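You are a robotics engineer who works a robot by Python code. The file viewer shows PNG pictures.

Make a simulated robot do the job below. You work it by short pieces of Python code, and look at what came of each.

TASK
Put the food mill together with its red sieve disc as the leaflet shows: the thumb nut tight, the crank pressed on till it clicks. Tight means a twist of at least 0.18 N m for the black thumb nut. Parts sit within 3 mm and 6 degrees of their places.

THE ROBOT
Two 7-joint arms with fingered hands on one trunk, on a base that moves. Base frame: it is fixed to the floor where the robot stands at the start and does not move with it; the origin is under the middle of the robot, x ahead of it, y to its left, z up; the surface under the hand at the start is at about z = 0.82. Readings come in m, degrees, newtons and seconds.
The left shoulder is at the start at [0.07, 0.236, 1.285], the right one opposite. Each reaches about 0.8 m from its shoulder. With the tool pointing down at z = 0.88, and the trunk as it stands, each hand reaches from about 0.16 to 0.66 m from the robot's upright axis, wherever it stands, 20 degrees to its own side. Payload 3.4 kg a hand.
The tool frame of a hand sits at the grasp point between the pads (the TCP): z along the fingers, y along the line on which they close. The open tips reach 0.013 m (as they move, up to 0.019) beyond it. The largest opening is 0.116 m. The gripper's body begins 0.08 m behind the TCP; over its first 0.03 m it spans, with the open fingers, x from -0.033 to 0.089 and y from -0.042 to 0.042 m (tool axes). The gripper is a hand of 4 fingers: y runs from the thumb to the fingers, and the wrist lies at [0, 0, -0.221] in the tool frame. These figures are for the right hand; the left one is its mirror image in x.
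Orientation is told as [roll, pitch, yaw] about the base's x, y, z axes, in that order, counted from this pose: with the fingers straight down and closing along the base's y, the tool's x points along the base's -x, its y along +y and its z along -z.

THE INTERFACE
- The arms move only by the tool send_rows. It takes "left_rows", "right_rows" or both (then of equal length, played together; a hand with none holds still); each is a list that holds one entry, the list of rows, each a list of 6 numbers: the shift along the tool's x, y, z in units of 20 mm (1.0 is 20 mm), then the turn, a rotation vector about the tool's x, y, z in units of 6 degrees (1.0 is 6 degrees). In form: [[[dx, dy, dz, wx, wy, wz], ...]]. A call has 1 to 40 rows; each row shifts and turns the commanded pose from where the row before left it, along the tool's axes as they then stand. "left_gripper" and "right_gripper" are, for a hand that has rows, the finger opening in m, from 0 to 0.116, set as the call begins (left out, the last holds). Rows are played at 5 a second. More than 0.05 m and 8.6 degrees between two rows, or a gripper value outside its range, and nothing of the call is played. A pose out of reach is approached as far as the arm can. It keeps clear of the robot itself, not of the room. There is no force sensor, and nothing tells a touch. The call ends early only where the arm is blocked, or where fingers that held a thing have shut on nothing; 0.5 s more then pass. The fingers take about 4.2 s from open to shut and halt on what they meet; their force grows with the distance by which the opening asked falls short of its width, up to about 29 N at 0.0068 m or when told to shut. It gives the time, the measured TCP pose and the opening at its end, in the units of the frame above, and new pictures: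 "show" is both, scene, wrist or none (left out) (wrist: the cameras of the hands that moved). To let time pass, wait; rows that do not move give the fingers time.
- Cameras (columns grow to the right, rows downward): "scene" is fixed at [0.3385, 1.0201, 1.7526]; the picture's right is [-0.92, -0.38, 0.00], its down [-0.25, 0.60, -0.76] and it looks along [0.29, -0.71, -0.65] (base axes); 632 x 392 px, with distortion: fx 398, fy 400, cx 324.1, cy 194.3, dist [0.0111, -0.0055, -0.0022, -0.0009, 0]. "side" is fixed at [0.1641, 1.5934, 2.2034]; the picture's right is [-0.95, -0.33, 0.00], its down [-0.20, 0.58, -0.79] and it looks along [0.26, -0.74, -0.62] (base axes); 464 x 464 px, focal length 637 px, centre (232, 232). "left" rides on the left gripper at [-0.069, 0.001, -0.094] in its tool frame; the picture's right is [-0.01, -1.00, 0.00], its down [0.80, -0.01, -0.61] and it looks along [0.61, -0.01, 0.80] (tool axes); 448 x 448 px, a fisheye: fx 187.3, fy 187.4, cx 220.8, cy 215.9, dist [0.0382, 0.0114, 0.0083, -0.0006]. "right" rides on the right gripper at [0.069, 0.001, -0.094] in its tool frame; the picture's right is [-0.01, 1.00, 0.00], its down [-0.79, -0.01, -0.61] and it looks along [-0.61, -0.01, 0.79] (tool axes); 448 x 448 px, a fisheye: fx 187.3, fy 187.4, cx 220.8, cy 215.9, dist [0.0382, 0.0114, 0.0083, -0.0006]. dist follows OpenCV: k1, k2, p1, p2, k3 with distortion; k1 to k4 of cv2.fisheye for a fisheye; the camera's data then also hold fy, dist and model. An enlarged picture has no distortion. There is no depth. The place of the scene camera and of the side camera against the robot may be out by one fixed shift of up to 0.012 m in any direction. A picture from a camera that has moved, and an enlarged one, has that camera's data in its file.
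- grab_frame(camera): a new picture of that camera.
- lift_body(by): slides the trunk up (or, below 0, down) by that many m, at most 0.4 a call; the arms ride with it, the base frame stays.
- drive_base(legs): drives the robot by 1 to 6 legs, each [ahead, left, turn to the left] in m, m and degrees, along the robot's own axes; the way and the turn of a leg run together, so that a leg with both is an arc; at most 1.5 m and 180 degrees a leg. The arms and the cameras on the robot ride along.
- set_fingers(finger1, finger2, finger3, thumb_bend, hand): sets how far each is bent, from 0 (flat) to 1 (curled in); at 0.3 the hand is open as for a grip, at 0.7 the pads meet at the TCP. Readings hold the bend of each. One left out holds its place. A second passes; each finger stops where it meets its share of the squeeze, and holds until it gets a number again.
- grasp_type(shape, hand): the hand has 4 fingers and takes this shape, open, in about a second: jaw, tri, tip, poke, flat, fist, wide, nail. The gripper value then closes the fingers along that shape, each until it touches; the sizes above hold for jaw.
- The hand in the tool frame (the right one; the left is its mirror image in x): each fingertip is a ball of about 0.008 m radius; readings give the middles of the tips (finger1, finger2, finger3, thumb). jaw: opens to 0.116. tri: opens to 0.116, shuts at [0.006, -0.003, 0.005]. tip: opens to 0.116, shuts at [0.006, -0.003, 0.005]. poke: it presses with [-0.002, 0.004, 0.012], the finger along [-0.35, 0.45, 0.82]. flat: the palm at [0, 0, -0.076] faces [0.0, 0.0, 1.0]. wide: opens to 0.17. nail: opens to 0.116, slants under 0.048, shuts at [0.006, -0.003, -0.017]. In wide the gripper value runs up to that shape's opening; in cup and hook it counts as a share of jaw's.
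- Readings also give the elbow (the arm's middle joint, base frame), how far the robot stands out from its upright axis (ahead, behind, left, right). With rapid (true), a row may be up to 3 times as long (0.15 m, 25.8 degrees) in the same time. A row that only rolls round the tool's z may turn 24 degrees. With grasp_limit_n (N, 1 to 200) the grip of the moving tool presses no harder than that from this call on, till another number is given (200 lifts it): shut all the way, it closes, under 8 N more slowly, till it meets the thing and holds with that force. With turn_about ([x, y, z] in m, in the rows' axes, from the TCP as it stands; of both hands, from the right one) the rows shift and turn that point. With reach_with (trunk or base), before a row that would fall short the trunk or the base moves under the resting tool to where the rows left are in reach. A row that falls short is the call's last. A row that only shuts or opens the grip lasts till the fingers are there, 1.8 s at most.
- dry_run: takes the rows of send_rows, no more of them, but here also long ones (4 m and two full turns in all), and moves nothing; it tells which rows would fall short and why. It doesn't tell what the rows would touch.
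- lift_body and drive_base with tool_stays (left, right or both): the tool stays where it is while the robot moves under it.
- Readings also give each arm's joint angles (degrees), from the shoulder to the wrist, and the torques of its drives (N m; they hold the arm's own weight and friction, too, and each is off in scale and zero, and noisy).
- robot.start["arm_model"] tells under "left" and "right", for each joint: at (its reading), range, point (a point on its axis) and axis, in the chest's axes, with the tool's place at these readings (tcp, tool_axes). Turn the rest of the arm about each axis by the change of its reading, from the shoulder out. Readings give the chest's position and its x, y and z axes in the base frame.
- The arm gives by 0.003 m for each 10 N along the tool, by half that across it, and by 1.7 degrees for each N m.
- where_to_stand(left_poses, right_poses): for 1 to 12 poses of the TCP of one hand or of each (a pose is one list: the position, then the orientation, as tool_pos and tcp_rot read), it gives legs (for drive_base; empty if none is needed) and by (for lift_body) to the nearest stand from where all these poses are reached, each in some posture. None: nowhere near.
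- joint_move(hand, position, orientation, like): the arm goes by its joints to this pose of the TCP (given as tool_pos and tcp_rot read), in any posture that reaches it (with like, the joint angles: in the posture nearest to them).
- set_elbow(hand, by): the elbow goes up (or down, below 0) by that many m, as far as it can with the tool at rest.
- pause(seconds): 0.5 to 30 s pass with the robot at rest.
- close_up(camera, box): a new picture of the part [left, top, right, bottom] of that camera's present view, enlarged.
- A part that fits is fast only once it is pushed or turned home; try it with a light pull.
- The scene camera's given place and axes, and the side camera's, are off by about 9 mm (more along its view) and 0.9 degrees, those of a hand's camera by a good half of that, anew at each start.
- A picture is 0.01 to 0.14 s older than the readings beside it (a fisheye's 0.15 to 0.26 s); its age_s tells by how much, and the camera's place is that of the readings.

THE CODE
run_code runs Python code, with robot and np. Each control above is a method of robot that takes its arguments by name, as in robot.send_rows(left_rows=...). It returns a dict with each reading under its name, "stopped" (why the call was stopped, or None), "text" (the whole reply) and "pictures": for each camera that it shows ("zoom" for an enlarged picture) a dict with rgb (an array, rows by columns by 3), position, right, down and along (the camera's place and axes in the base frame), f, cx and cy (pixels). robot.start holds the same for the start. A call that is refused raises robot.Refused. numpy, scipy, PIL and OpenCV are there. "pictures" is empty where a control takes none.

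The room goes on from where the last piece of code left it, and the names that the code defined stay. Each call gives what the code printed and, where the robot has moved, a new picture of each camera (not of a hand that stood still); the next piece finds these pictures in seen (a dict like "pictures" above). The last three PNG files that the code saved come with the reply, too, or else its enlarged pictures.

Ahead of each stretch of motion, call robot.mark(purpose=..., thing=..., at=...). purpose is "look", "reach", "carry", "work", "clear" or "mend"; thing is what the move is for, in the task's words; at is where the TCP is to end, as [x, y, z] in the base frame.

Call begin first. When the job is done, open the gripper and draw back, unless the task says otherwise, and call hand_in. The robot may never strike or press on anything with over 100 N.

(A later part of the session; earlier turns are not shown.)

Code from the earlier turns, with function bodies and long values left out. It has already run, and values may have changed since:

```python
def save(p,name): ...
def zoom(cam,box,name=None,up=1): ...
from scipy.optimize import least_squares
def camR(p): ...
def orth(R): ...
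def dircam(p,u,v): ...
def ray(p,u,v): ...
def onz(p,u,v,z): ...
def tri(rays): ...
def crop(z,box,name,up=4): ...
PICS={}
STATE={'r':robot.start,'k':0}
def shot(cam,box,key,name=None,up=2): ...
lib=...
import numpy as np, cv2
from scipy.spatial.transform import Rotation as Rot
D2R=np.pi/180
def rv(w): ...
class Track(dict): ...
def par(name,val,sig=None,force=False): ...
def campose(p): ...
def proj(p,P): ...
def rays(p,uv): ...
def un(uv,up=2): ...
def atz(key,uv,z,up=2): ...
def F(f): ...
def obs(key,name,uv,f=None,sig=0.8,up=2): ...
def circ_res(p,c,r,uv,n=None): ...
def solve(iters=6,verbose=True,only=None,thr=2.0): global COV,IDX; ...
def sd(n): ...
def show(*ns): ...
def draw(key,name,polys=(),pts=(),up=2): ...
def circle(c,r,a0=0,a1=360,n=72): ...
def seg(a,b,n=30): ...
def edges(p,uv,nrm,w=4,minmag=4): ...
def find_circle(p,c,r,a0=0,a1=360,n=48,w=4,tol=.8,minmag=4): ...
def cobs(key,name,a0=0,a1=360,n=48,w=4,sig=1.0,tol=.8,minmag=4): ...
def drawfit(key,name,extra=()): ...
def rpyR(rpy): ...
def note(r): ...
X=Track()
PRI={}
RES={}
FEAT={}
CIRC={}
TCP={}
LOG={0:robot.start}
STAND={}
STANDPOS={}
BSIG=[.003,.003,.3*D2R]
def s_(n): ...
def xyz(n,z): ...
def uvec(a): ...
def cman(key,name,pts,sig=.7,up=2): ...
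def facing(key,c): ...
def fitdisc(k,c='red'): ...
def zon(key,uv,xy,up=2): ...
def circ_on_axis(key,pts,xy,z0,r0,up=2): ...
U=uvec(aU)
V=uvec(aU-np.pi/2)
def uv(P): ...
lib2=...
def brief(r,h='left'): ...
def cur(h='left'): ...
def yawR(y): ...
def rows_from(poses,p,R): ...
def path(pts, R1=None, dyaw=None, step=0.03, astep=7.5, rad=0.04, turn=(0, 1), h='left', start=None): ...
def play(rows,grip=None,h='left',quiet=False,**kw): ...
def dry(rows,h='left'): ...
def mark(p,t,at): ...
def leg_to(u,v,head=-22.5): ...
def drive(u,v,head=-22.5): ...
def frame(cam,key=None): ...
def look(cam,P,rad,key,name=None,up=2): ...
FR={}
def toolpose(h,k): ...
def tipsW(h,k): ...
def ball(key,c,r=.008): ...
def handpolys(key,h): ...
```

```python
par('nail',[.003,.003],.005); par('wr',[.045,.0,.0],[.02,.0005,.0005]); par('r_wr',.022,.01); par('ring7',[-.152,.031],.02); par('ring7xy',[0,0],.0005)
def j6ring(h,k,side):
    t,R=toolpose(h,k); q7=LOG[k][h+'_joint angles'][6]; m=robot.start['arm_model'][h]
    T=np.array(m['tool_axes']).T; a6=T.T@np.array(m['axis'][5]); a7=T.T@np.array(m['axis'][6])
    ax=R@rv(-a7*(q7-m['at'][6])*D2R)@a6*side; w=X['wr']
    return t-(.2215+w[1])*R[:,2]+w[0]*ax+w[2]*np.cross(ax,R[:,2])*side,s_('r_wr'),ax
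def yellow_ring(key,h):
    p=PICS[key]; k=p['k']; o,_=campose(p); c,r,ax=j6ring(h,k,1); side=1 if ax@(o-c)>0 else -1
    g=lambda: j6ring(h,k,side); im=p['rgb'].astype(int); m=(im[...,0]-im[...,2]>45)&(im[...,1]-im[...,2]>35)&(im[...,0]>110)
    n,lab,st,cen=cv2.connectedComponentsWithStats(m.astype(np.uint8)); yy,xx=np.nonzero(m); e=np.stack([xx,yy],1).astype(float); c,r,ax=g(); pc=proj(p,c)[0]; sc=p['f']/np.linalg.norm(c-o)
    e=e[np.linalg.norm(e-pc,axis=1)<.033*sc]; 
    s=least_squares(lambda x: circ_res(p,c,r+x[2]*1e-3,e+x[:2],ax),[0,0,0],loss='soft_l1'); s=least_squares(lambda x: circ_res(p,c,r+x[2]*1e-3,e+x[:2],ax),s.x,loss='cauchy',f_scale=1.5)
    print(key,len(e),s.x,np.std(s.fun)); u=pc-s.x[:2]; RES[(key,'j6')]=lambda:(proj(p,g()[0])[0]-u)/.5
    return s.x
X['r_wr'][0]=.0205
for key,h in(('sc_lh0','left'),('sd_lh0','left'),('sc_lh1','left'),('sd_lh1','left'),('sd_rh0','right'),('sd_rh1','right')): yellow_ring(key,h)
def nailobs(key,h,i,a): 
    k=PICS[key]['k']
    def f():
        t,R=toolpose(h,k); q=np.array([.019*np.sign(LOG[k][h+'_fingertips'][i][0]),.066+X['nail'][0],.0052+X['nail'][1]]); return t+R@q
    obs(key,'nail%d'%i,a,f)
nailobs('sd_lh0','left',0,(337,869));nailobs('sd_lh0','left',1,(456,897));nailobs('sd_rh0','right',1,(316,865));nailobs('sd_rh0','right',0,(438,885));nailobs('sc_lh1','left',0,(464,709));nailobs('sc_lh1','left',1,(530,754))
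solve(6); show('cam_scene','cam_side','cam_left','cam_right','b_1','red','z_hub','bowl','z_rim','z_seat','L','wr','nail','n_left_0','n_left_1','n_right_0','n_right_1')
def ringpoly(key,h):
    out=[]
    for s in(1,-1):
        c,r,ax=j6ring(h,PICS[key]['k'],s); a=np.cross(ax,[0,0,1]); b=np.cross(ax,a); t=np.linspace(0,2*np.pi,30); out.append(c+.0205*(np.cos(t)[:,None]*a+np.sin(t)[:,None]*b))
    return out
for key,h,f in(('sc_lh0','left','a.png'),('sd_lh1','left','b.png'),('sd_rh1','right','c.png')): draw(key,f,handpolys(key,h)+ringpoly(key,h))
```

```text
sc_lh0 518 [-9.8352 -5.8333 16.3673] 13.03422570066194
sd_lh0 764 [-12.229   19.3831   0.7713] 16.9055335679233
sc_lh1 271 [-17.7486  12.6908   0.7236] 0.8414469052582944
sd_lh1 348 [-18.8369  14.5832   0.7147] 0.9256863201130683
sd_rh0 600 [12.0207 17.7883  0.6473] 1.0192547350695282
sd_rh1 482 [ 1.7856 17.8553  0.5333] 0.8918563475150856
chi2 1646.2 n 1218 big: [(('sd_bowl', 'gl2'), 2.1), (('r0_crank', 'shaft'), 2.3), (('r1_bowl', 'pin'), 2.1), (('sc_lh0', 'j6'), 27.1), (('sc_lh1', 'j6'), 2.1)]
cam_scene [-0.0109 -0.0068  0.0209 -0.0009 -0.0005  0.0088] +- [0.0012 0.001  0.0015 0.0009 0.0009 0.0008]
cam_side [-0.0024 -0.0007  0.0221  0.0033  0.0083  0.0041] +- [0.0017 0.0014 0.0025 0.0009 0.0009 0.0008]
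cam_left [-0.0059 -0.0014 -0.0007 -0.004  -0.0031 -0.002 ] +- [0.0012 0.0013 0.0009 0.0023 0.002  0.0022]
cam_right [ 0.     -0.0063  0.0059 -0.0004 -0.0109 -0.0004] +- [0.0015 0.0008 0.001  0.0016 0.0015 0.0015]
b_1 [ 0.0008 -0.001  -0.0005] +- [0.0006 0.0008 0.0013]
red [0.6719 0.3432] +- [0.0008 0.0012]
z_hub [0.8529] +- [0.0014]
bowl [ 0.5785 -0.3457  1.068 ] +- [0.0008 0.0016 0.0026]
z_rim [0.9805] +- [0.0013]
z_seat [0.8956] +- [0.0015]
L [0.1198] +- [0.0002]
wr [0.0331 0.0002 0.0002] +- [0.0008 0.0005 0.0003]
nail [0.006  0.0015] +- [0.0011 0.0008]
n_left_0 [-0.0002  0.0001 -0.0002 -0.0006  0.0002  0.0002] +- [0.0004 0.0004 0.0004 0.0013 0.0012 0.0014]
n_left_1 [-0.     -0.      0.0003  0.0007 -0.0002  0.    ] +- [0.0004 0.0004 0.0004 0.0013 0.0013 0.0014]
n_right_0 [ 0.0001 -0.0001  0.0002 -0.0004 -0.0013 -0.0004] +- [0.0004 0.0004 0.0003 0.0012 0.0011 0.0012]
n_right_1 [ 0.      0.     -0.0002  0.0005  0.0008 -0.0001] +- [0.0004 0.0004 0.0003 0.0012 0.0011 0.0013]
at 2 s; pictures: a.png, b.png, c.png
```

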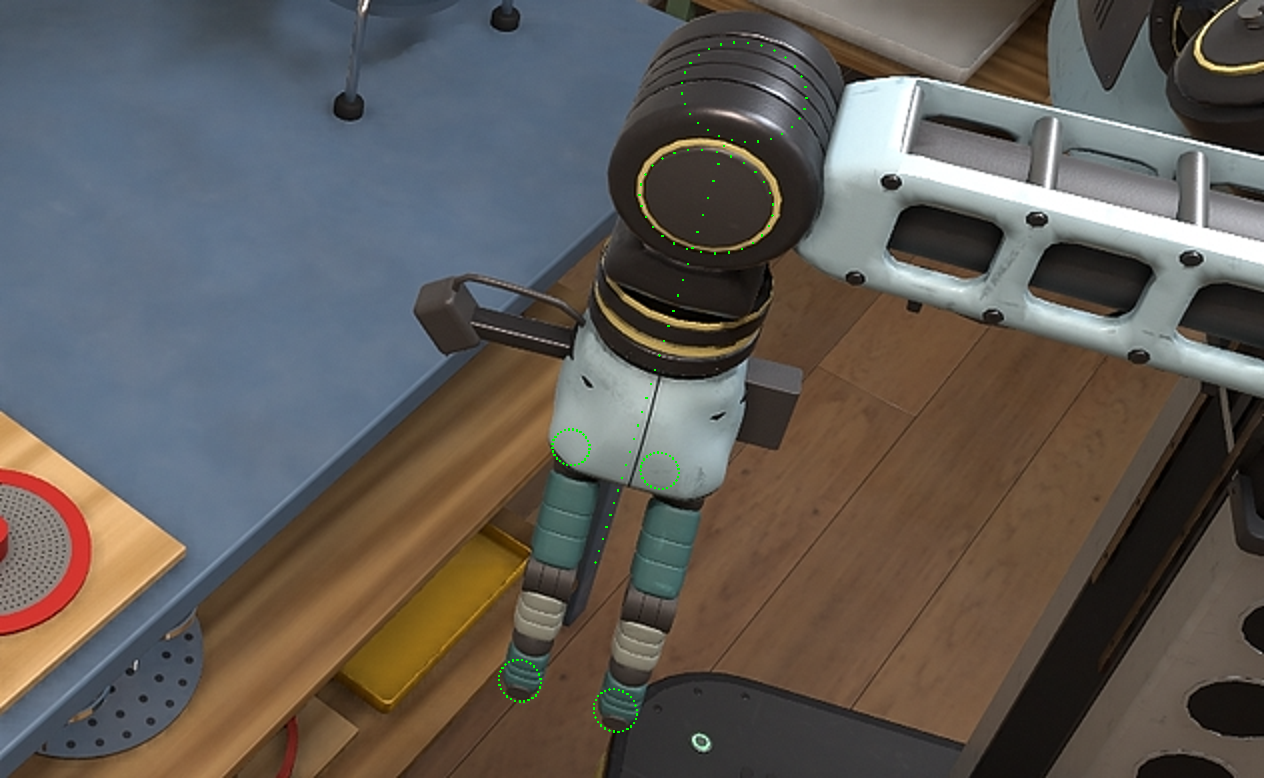

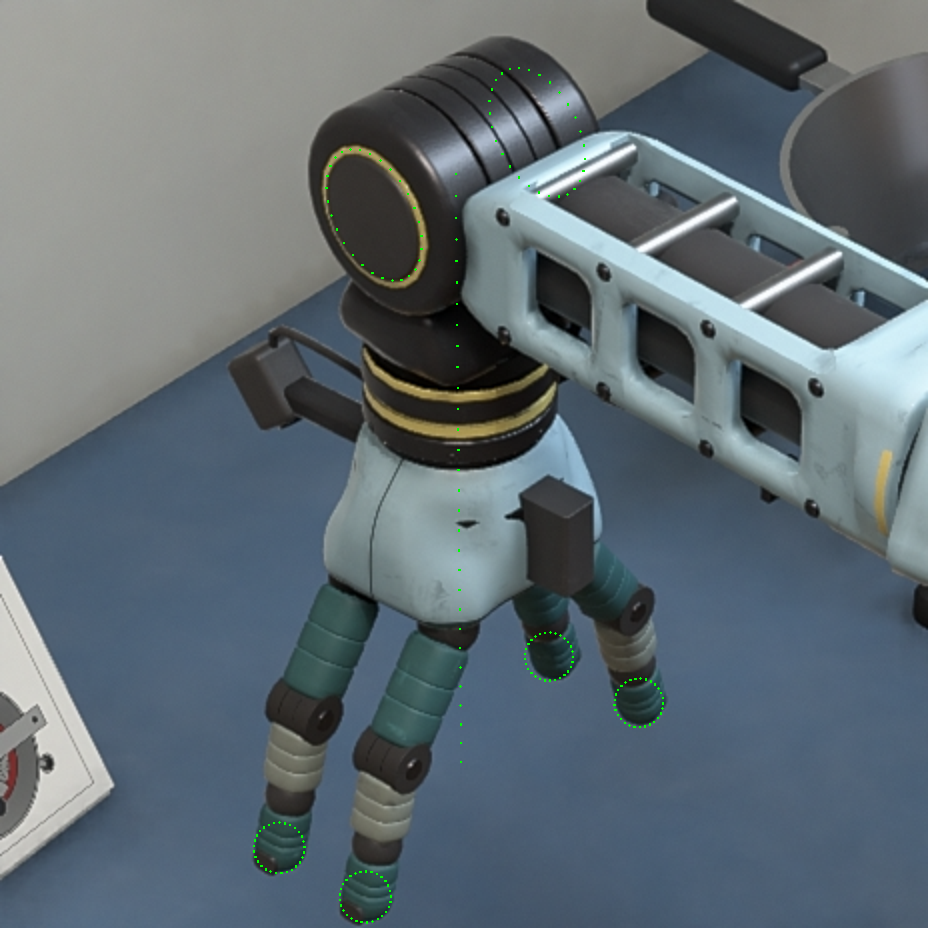

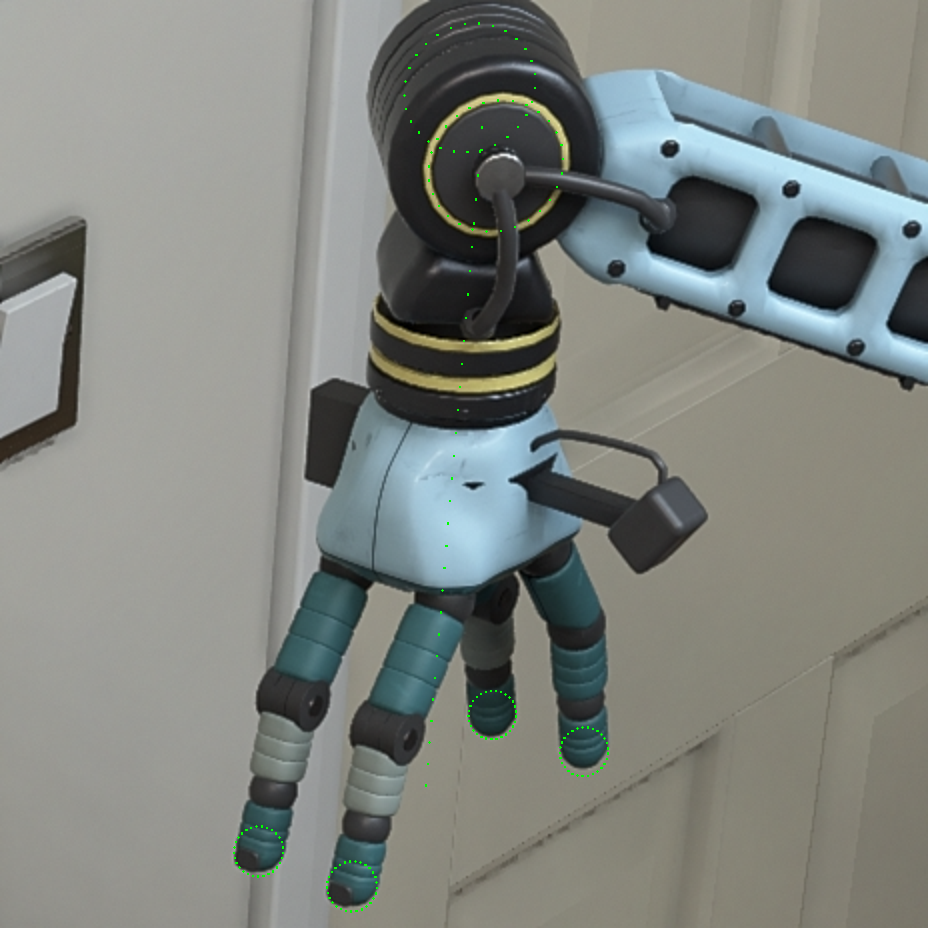

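```python
for c in('scene','side'): PRI['cam_'+c]=(np.zeros(6),np.array([.012,.012,.018]+[.7*D2R]*3))
for c in('left','right'): PRI['cam_'+c]=(np.zeros(6),np.array([.005,.005,.006]+[.5*D2R]*3))
for key,h in(('sc_lh0','left'),('sd_lh0','left'),('sc_lh1','left'),('sd_lh1','left'),('sd_rh0','right'),('sd_rh1','right')): yellow_ring(key,h)
solve(6); show('cam_left','cam_right','b_1','red','z_hub','bowl','z_rim','z_seat','L','wr','nail')
rows=path([xyz('red',.925)],yawR(110),dyaw=130); dry(rows)
r=play(rows,.045)
```

```text
sc_lh0 481 [-0.8531  3.1744 -0.7919] 0.9417188676017035
sd_lh0 632 [-0.1203  1.1281 -0.8225] 1.0659498468657704
sc_lh1 271 [ 0.2109  1.2873 -0.8525] 0.8164131086238452
sd_lh1 348 [ 0.1319 -0.7913 -0.8708] 0.9070881660620739
sd_rh0 606 [-0.0097 -0.1639 -0.8529] 1.0268737049672454
sd_rh1 571 [-0.1688  0.6079 -0.8754] 0.9301556221882156
chi2 159.3 n 1218 big: [(('sd_bowl', 'gl2'), 2.0), (('r0_crank', 'shaft'), 2.3), (('r1_bowl', 'pin'), 2.1)]
cam_left [-0.0065 -0.0019 -0.0007 -0.0035 -0.0038 -0.0015] +- [0.0013 0.0015 0.0009 0.0025 0.0021 0.0022]
cam_right [ 0.0007 -0.0066  0.0064 -0.0005 -0.0117  0.0003] +- [0.0017 0.0008 0.0011 0.0017 0.0015 0.0015]
b_1 [ 0.0006 -0.0005 -0.0008] +- [0.0006 0.0008 0.0013]
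red [0.6726 0.3438] +- [0.0008 0.0013]
z_hub [0.8522] +- [0.0016]
bowl [ 0.5786 -0.3452  1.0676] +- [0.0008 0.0018 0.0026]
z_rim [0.9798] +- [0.0015]
z_seat [0.8949] +- [0.0016]
L [0.1199] +- [0.0002]
wr [0.0334 0.0001 0.0001] +- [0.0008 0.0005 0.0003]
nail [0.0069 0.0018] +- [0.0011 0.0008]
22 rows: every row is in reach
left fingertips at the last pose, as now bent (base frame): [[0.603, 0.338, 0.922], [0.616, 0.303, 0.921], [0.74, 0.348, 0.922], [0.727, 0.384, 0.922]]
t 7.8 stop None pos [0.6734 0.3449 0.926 ] rot [-0.2, 0.0, 110.0] open 0.045 base [0.1213, 0.0174, -22.8] chest z 1.2836
  q [23.1, 87.9, -45.4, 92.9, -93.5, 67.5, 47.6] tau [6.07, 11.03, 4.01, -0.56, 0.09, -0.03, 0.03] elbow [0.4085, 0.4485, 1.2667]
  tips [[-0.0196, 0.0302, 0.0035], [0.0191, 0.0298, 0.004], [0.0188, -0.0305, 0.0044], [-0.0182, -0.031, 0.006]] [0.55, 0.55, 0.55, 0.55]
at 8 s; pictures: scene, left, side
```

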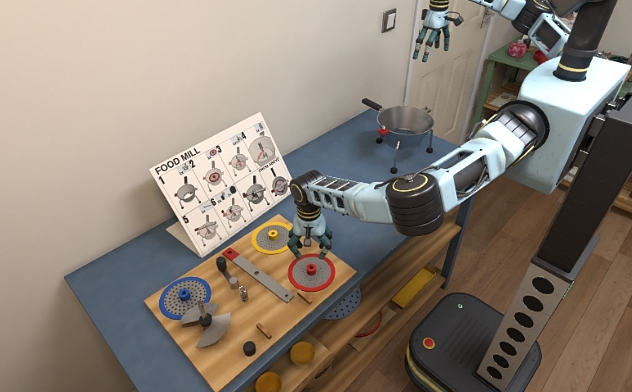

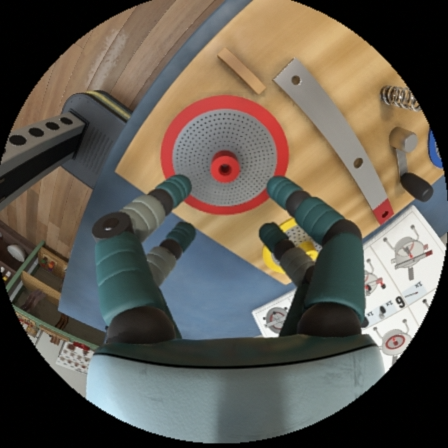

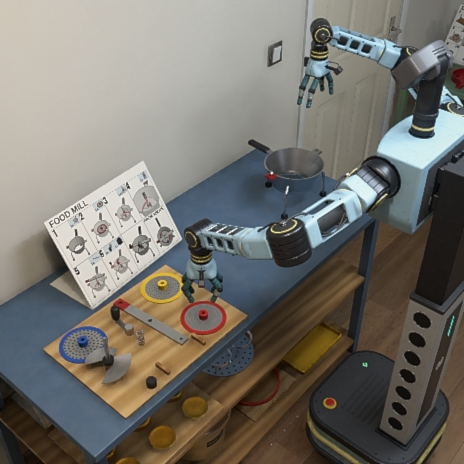

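```python
look('left',xyz('red',.835),.075,'l2_disc'); look('left',(FEAT['bh2']()+FEAT['bh3']())/2,.085,'l2_bar'); look('left',FEAT['bh1']()+[-.02,.02,0],.06,'l2_bar1')
look('scene',cur()[0]+[0,0,.09],.17,'sc_lh2'); look('side',cur()[0]+[0,0,.09],.17,'sd_lh2')
print(fitdisc('l2_disc'),cobs('l2_bar','c_bh2',n=16,w=3),cobs('l2_bar','c_bh3',n=16,w=3),cobs('l2_bar1','c_bh1',n=16,w=3))
drawfit('l2_disc','a.png'); drawfit('l2_bar','b.png'); drawfit('l2_bar1','c.png',[X['knob'][None]])
```

```text
[7, 14, 2, 5] 7 4 4
at 8 s; pictures: a.png, b.png, c.png
```

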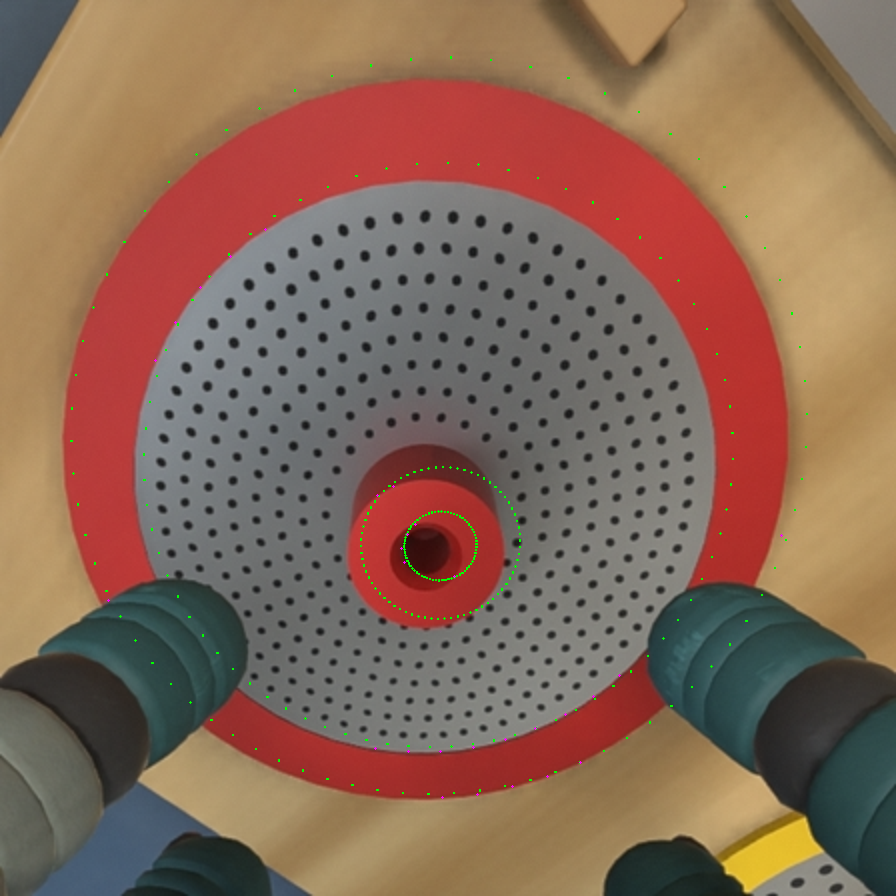

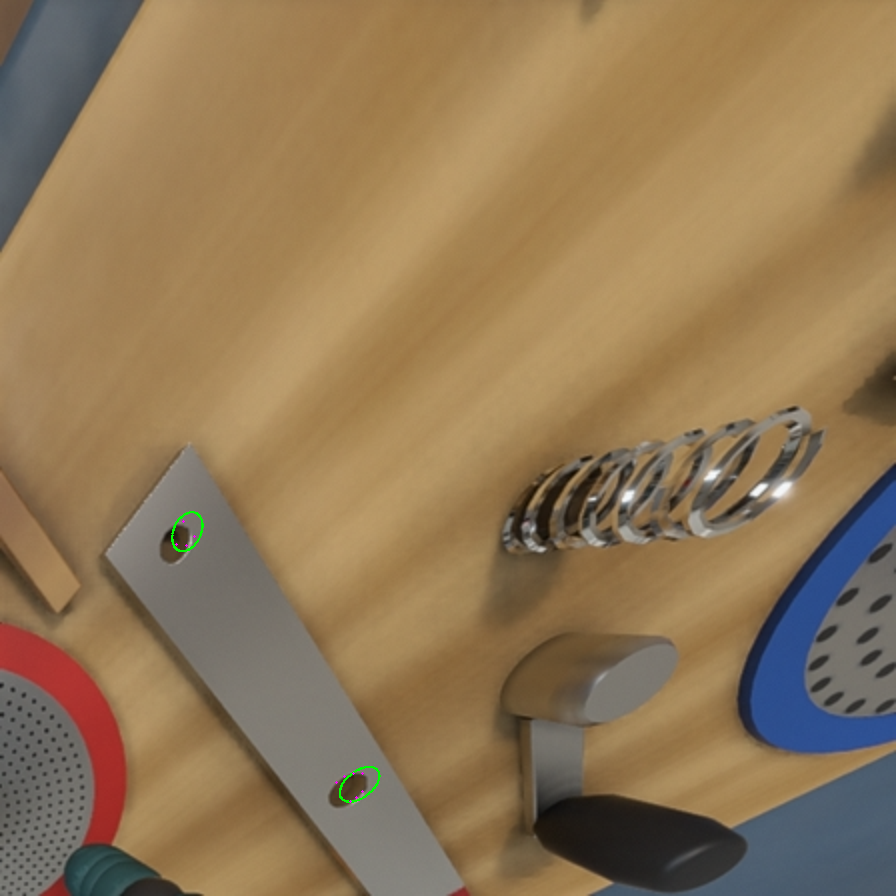

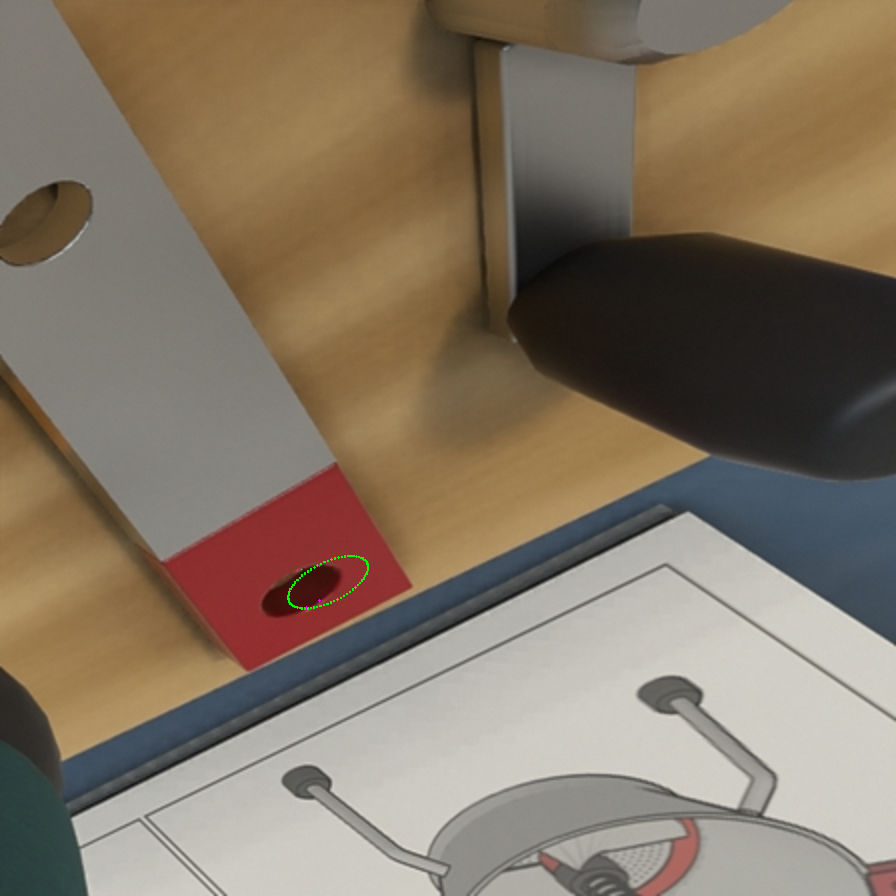

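```python
def drop(key):
    for k in list(RES):
        if k[0]==key: del RES[k]
for k in('l2_disc','l2_bar','l2_bar1'): drop(k)
obs('l2_disc','hub',(426,556)); 
for n,a in dict(bh3=(177,543),bh2=(349,789),bc3=(191,444),bc4=(105,555),crank=(633,677)).items(): obs('l2_bar',n,a)
obs('l2_bar1','bh1',(302,591))
solve(5,False)
print(fitdisc('l2_disc'),cobs('l2_disc','red_h',w=2.5),cobs('l2_bar','c_bh2',n=16,w=2),cobs('l2_bar','c_bh3',n=16,w=2),cobs('l2_bar1','c_bh1',n=16,w=2.5))
yellow_ring('sc_lh2','left');yellow_ring('sd_lh2','left')
solve(5); show('cam_left','cam_right','b_1','n_left_1','n_left_2','red','z_hub','z_disc','bowl','z_rim','z_seat','L','wr','nail','r_hub')
shot('left',[140,140,310,310],'l2_tips'); draw('l2_tips','a.png',[ball('l2_tips',c) for c in tipsW('left',2)])
look('scene',cur()[0]+[0,0,-.01],.07,'sc_t2'); draw('sc_t2','b.png',handpolys('sc_t2','left'))
draw('sd_lh2','c.png',handpolys('sd_lh2','left')+ringpoly('sd_lh2','left'))
```

```text
[22, 43, 12, 15] 42 16 16 14
sc_lh2 125 [-1.7342 -1.4251 -0.9963] 0.5382442724044684
sd_lh2 194 [-1.7145 -1.4538 -0.983 ] 0.6704647851868514
chi2 204.7 n 1404 big: [(('sd_bowl', 'gl2'), 2.0), (('r0_crank', 'shaft'), 2.5), (('r1_bowl', 'pin'), 2.1), (('l2_bar', 'crank'), 2.3)]
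cam_left [-0.0045 -0.0021 -0.0013 -0.0035 -0.0039 -0.0024] +- [0.0003 0.0006 0.0008 0.0017 0.0012 0.0013]
cam_right [-0.0014 -0.0068  0.0067 -0.0011 -0.0115 -0.0006] +- [0.0011 0.0008 0.0008 0.0016 0.0015 0.0014]
b_1 [ 0.001  -0.0009 -0.    ] +- [0.0005 0.0008 0.0011]
n_left_1 [ 0.0004 -0.0001 -0.0003  0.0004  0.0014  0.0001] +- [0.0003 0.0004 0.0003 0.0012 0.0011 0.0011]
n_left_2 [-0.0004  0.0003  0.0002 -0.0011 -0.0005  0.0001] +- [0.0003 0.0004 0.0003 0.0012 0.0011 0.0011]
red [0.6726 0.3421] +- [0.0006 0.0007]
z_hub [0.8516] +- [0.001]
z_disc [0.8329] +- [0.0011]
bowl [ 0.579  -0.3473  1.0688] +- [0.0007 0.0012 0.0025]
z_rim [0.9794] +- [0.0011]
z_seat [0.8947] +- [0.0013]
L [0.12] +- [0.0002]
wr [0.0321 0.0001 0.0006] +- [0.0005 0.0005 0.0003]
nail [0.0055 0.0019] +- [0.0007 0.0008]
r_hub [0.014] +- [0.]
at 8 s; pictures: a.png, b.png, c.png
```

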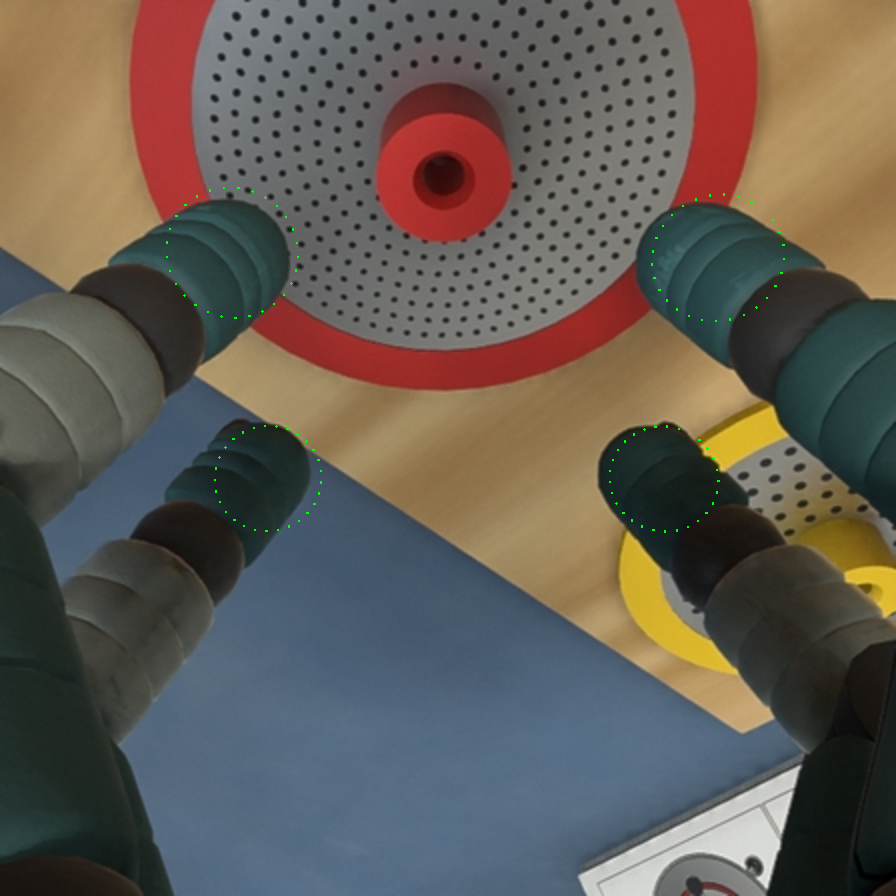

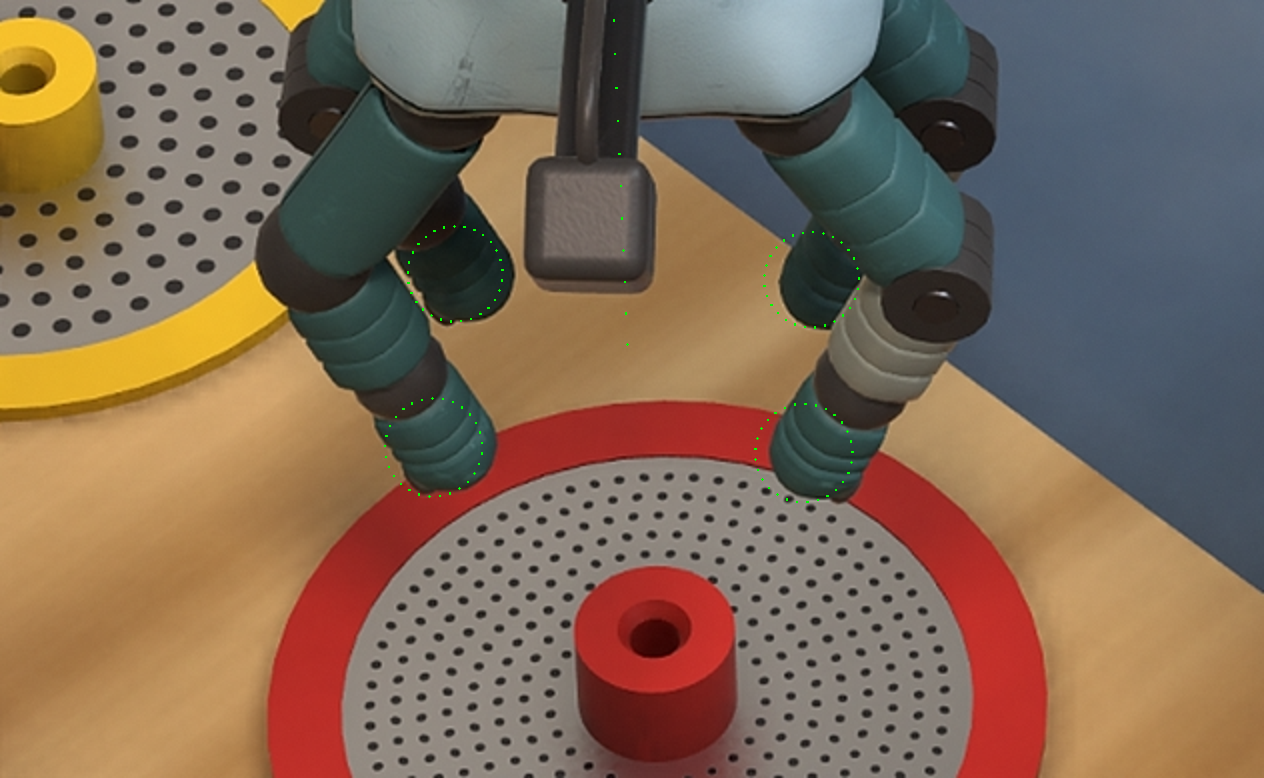

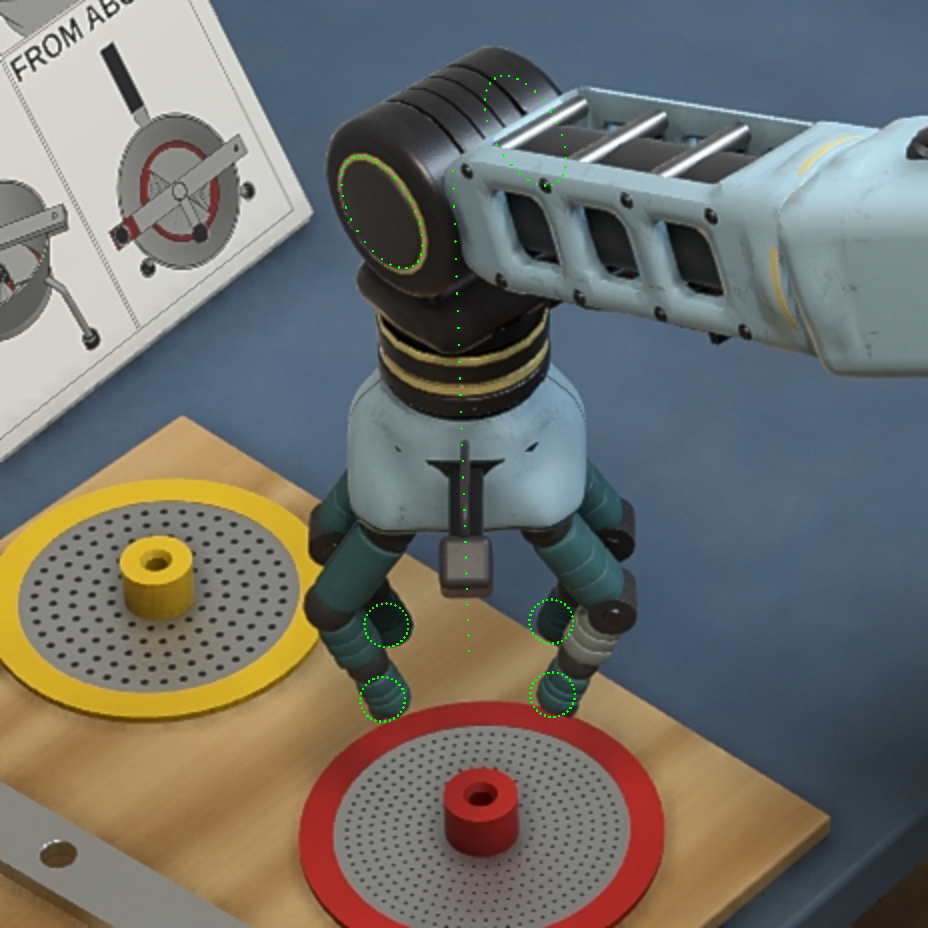

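```python
NS=np.array([.0006]*3+[.1*D2R]*3)
lib=lib.replace("[.0004]*3+[.08*D2R]*3","NS"); exec(lib)
def toolpose(h,k):
    t,R=TCP[(h,k)]; n='n_%s_%d'%(h,k); par(n,np.zeros(6),NS); e=X[n]; R=rv(e[3:])@R; t=t+e[:3]
    b=STAND.get(k,0)
    if b:
        n='b_%d'%b; par(n,np.zeros(3),BSIG); e=X[n]; E=rv([0,0,e[2]]); c0=STANDPOS[b]; R=E@R; t=c0+E@(t-c0)+np.array([e[0],e[1],0])
    return t,R
for n in X:
    if n.startswith('n_'): PRI[n]=(np.zeros(6),NS)
par('r_tip',.0078,.001)
def tipobs(key,h,pts,sig=.00025):
    p=PICS[key]; k=p['k']; T=np.array(LOG[k][h+'_fingertips']); n='f_%s_%d'%(h,k); par(n,[np.abs(T[:,1]).mean(),T[:,2].mean()],.0003); e=un(pts)
    def cs():
        t,R=toolpose(h,k); return t+np.stack([.019*np.sign(T[:,0]),X[n][0]*np.sign(T[:,1]),X[n][1]+0*T[:,2]],1)@R.T
    o,d=rays(p,e); idx=[np.argmin(np.linalg.norm(np.cross(cs()-o,a),axis=1)) for a in d]
    def f():
        o,d=rays(p,e); return (np.linalg.norm(np.cross(cs()[idx]-o,d),axis=1)-s_('r_tip'))/sig
    RES[(key,'tips')]=f
tipobs('l2_tips','left',[(290,262),(637,262),(309,470),(599,475),(230,200),(708,203),(295,505),(615,510),(272,298),(660,305)])
tipobs('sc_t2','left',[(496,445),(771,452),(514,273),(780,285),(445,492),(815,498),(470,320),(820,327)])
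solve(5); show('cam_left','cam_right','b_1','n_left_0','n_left_1','n_left_2','red','z_hub','z_disc','bowl','z_rim','z_seat','L','wr','nail','r_tip','f_left_2')
print(RES[('l2_tips','tips')](),RES[('sc_t2','tips')]())
```

```text
chi2 236.2 n 1422 big: [(('sd_bowl', 'gl2'), 2.1), (('r0_crank', 'shaft'), 2.5), (('r1_bowl', 'pin'), 2.1), (('l2_bar', 'crank'), 2.4)]
cam_left [-0.0032 -0.0024 -0.0026 -0.0053 -0.0031 -0.0008] +- [0.0002 0.0003 0.0005 0.0016 0.0014 0.0014]
cam_right [-0.0006 -0.0067  0.0056 -0.0015 -0.0116 -0.0002] +- [0.0012 0.0007 0.0007 0.0017 0.0018 0.0017]
b_1 [ 0.0003 -0.0013  0.0008] +- [0.0007 0.0009 0.0014]
n_left_0 [-0.0001  0.0001  0.      0.0007  0.0006  0.0001] +- [0.0006 0.0005 0.0005 0.0016 0.0014 0.0017]
n_left_1 [ 0.0009  0.0008 -0.0005  0.0047  0.0001  0.0008] +- [0.0004 0.0005 0.0004 0.0012 0.0012 0.0013]
n_left_2 [-0.0009 -0.0006  0.0003 -0.0017  0.0011 -0.    ] +- [0.0004 0.0005 0.0005 0.0013 0.0012 0.0012]
red [0.6721 0.3425] +- [0.0007 0.0008]
z_hub [0.8528] +- [0.0007]
z_disc [0.8341] +- [0.0008]
bowl [ 0.5784 -0.3466  1.0684] +- [0.0009 0.0013 0.0027]
z_rim [0.9806] +- [0.0008]
z_seat [0.8961] +- [0.0011]
L [0.1199] +- [0.0002]
wr [0.0331 0.0006 0.0003] +- [0.0004 0.0004 0.0003]
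nail [0.0057 0.0012] +- [0.0007 0.0007]
r_tip [0.0072] +- [0.0001]
f_left_2 [0.0298 0.0047] +- [0.0002 0.0003]
[ 1.6243  0.5387  0.2935 -0.088  -1.0818 -0.3571 -0.938  -0.9328  0.9063 -0.2296] [ 1.2004 -1.8402  1.4659 -0.9459  0.4407 -1.2969  0.8925  0.2102]
at 8 s; pictures: none, as the robot has not moved
```

```python
def truepose(h='left'): return toolpose(h,STATE['k'])
def to(pts,yaw=None,R1=None,**kw):
    # rows from the hand's fitted pose
    if yaw is not None: R1=yawR(yaw)
    return path(pts,R1,start=truepose(kw.get('h','left')),**kw)
Z=[[0.]*6]
r=play(to([xyz('red',.875),xyz('red',.8498)],110,step=.02),.03)
r=play(Z,0,grasp_limit_n=12)
look('scene',cur()[0]+[0,0,-.01],.07,'sc_t4'); draw('sc_t4','b.png',handpolys('sc_t4','left'))
shot('left',[130,110,320,300],'l4_tips'); draw('l4_tips','a.png',[ball('l4_tips',c) for c in tipsW('left',STATE['k'])]+[circle(*CIRC[n]()) for n in('red_o','red_h')])
```

```text
t 9.2 stop None pos [0.6708 0.3414 0.8507] rot [0.1, 0.1, 110.2] open 0.0298 base [0.1213, 0.0174, -22.8] chest z 1.2836
  q [20.4, 78.3, -48.2, 84.0, -99.2, 61.9, 45.8] tau [6.39, 10.35, 3.52, -0.29, -0.04, -0.02, 0.03] elbow [0.4154, 0.432, 1.222]
  tips [[-0.0193, 0.0218, 0.0032], [0.0192, 0.0219, 0.0048], [0.0198, -0.0217, 0.0045], [-0.0187, -0.0234, 0.0055]] [0.6, 0.6, 0.6, 0.6]
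t 11.0 stop None pos [0.6708 0.3415 0.8507] rot [0.0, 0.1, 110.2] open 0.0 base [0.1213, 0.0174, -22.8] chest z 1.2836
  q [20.4, 78.3, -48.2, 84.1, -99.3, 61.8, 45.9] tau [6.8, 10.77, 3.62, -0.38, 0.03, 0.03, -0.02] elbow [0.4154, 0.432, 1.222]
  tips [[-0.0185, 0.0078, 0.0044], [0.0181, 0.0054, 0.0037], [0.0183, -0.0064, 0.003], [-0.0187, -0.0022, 0.0043]] [0.7, 0.71, 0.71, 0.7]
at 11 s; pictures: scene, left, side, b.png, a.png
```

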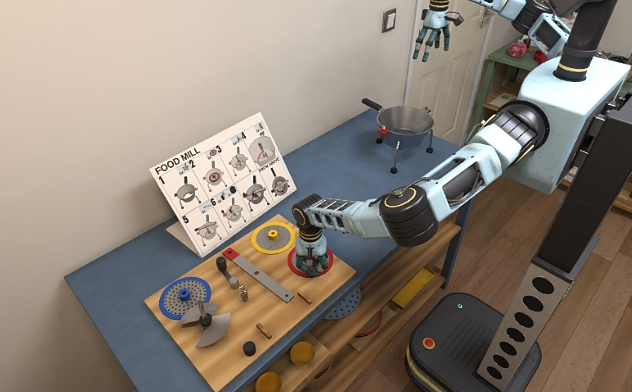

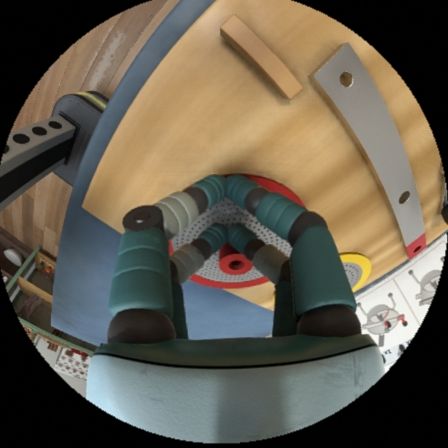

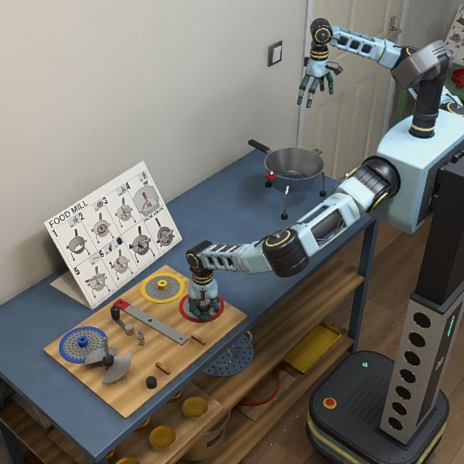

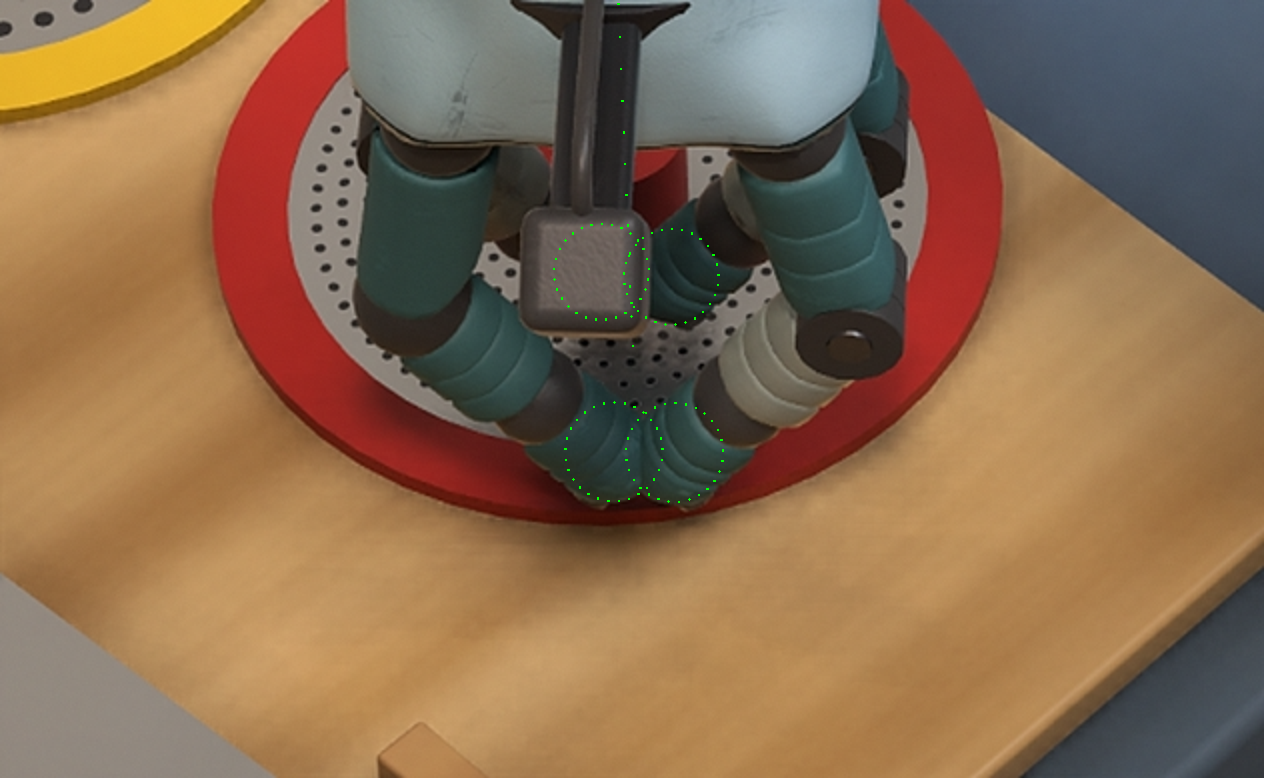

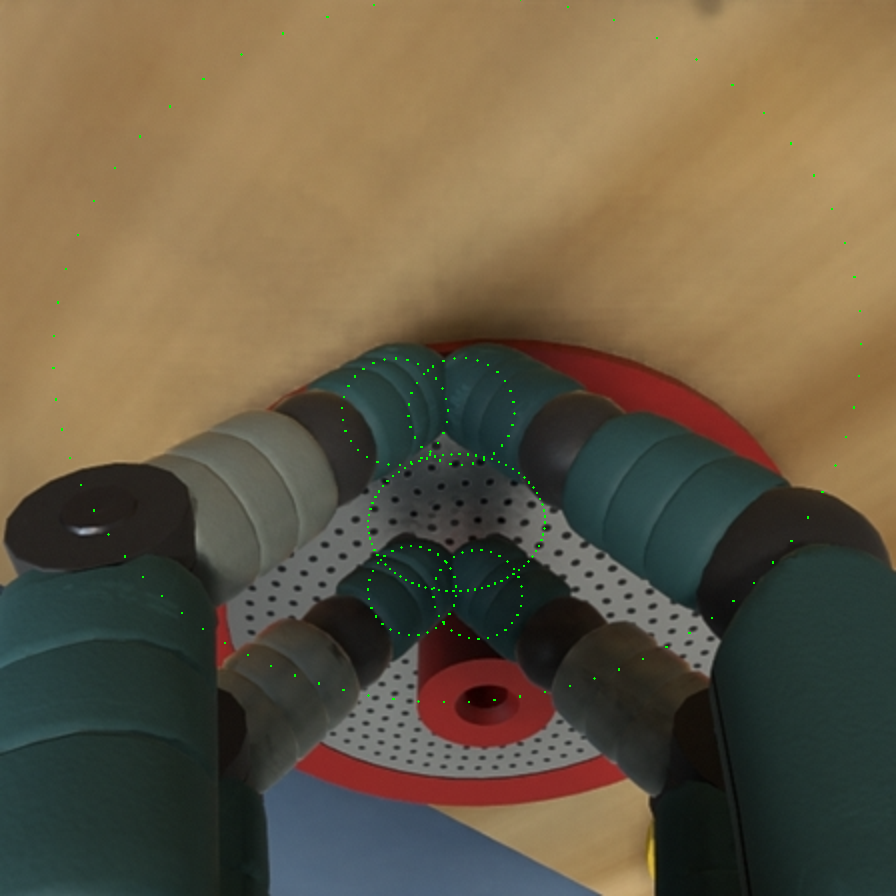

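```python
k=STATE['k']
c=atz('l4_tips',(486,705),s_('z_hub')); print(c,c[:2]-X['red'])
par('red2',c[:2],.05)
for c in('red2',):
    CIRC[c+'_o']=lambda c=c:(xyz(c,s_('z_disc')),s_('r_disc')); CIRC[c+'_i']=lambda c=c:(xyz(c,s_('z_disc')),s_('r_ring'))
    CIRC[c+'_h']=lambda c=c:(xyz(c,s_('z_hub')),s_('r_hub')); CIRC[c+'_c']=lambda c=c:(xyz(c,s_('z_hub')),s_('r_ch'))
look('side',xyz('red2',.84),.14,'sd_d4'); look('scene',xyz('red2',.84),.1,'sc_d4')
look('left',(FEAT['bh2']()+FEAT['bh3']())/2,.075,'l4_bar')
C=[circle(*CIRC[n]()) for n in('red2_o','red2_i','red2_h')]
draw('sd_d4','a.png',C); draw('sc_d4','b.png',C); draw('l4_bar','c.png',[circle(*CIRC[n]()) for n in('c_bh2','c_bh3')])
print(LOG[3]['text']); print(LOG[4]['text'])
```

```text
[0.6944 0.3029 0.8528] [ 0.0223 -0.0396]
t: 9.2
left_tool_pos: [0.6708, 0.3414, 0.8507]
left_tcp_rot: [0.1, 0.1, 110.2]
left_opening: 0.0298
left_shape: jaw
left_bend: [0.6, 0.6, 0.6, 0.6]
left_fingertips: [[-0.0193, 0.0218, 0.0032], [0.0192, 0.0219, 0.0048], [0.0198, -0.0217, 0.0045], [-0.0187, -0.0234, 0.0055]]
left_joint angles: [20.4, 78.3, -48.2, 84.0, -99.2, 61.9, 45.8]
left_joint torques: [6.39, 10.35, 3.52, -0.29, -0.04, -0.02, 0.03]
left_elbow: [0.4154, 0.432, 1.222]
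right_tool_pos: [0.5292, -0.3784, 1.2335]
right_tcp_rot: [-0.1, 0.2, -22.7]
right_opening: 0.1155
right_shape: jaw
right_bend: [0.3, 0.3, 0.3, 0.3]
right_fingertips: [[0.0185, 0.0666, 0.0053], [-0.0188, 0.0668, 0.005], [-0.0192, -0.0664, 0.0045], [0.0192, -0.0648, 0.0054]]
right_joint angles: [106.4, 36.9, -83.7, 76.6, -80.6, 108.6, 132.0]
right_joint torques: [14.83, -0.16, 5.61, -1.11, 0.0, 0.1, 0.04]
right_elbow: [0.247, -0.4445, 1.3564]
left joints allow a turn about the tool's z of: [210.0, -120.0]
trunk travel left (down, up): [-0.792, 0.148]
robot x, y, heading: [0.1213, 0.0174, -22.8]
stands out: [0.581, 0.263, 0.591, 0.444]
chest position: [0.122, 0.0151, 1.2836]
chest axes: [[0.9234, -0.3839, -0.0026], [0.3839, 0.9234, -0.001], [0.0028, -0.0001, 1.0]]
t: 11.0
left_tool_pos: [0.6708, 0.3415, 0.8507]
left_tcp_rot: [0.0, 0.1, 110.2]
left_opening: 0.0
left_shape: jaw
left_bend: [0.7, 0.71, 0.71, 0.7]
left_fingertips: [[-0.0185, 0.0078, 0.0044], [0.0181, 0.0054, 0.0037], [0.0183, -0.0064, 0.003], [-0.0187, -0.0022, 0.0043]]
left_joint angles: [20.4, 78.3, -48.2, 84.1, -99.3, 61.8, 45.9]
left_joint torques: [6.8, 10.77, 3.62, -0.38, 0.03, 0.03, -0.02]
left_elbow: [0.4154, 0.432, 1.222]
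right_tool_pos: [0.5291, -0.3785, 1.2335]
right_tcp_rot: [-0.1, 0.2, -22.7]
right_opening: 0.1155
right_shape: jaw
right_bend: [0.3, 0.3, 0.3, 0.3]
right_fingertips: [[0.0185, 0.0666, 0.0053], [-0.0188, 0.0668, 0.005], [-0.0192, -0.0664, 0.0045], [0.0192, -0.0648, 0.0054]]
right_joint angles: [106.4, 36.8, -83.7, 76.6, -80.6, 108.6, 132.0]
right_joint torques: [14.28, -0.63, 5.91, -1.03, 0.1, 0.04, 0.05]
right_elbow: [0.247, -0.4445, 1.3564]
left joints allow a turn about the tool's z of: [210.0, -120.0]
trunk travel left (down, up): [-0.792, 0.148]
robot x, y, heading: [0.1213, 0.0174, -22.8]
stands out: [0.581, 0.263, 0.591, 0.444]
chest position: [0.1219, 0.0151, 1.2836]
chest axes: [[0.9234, -0.3839, -0.0025], [0.3839, 0.9234, -0.001], [0.0027, -0.0001, 1.0]]
at 11 s; pictures: a.png, b.png, c.png
```

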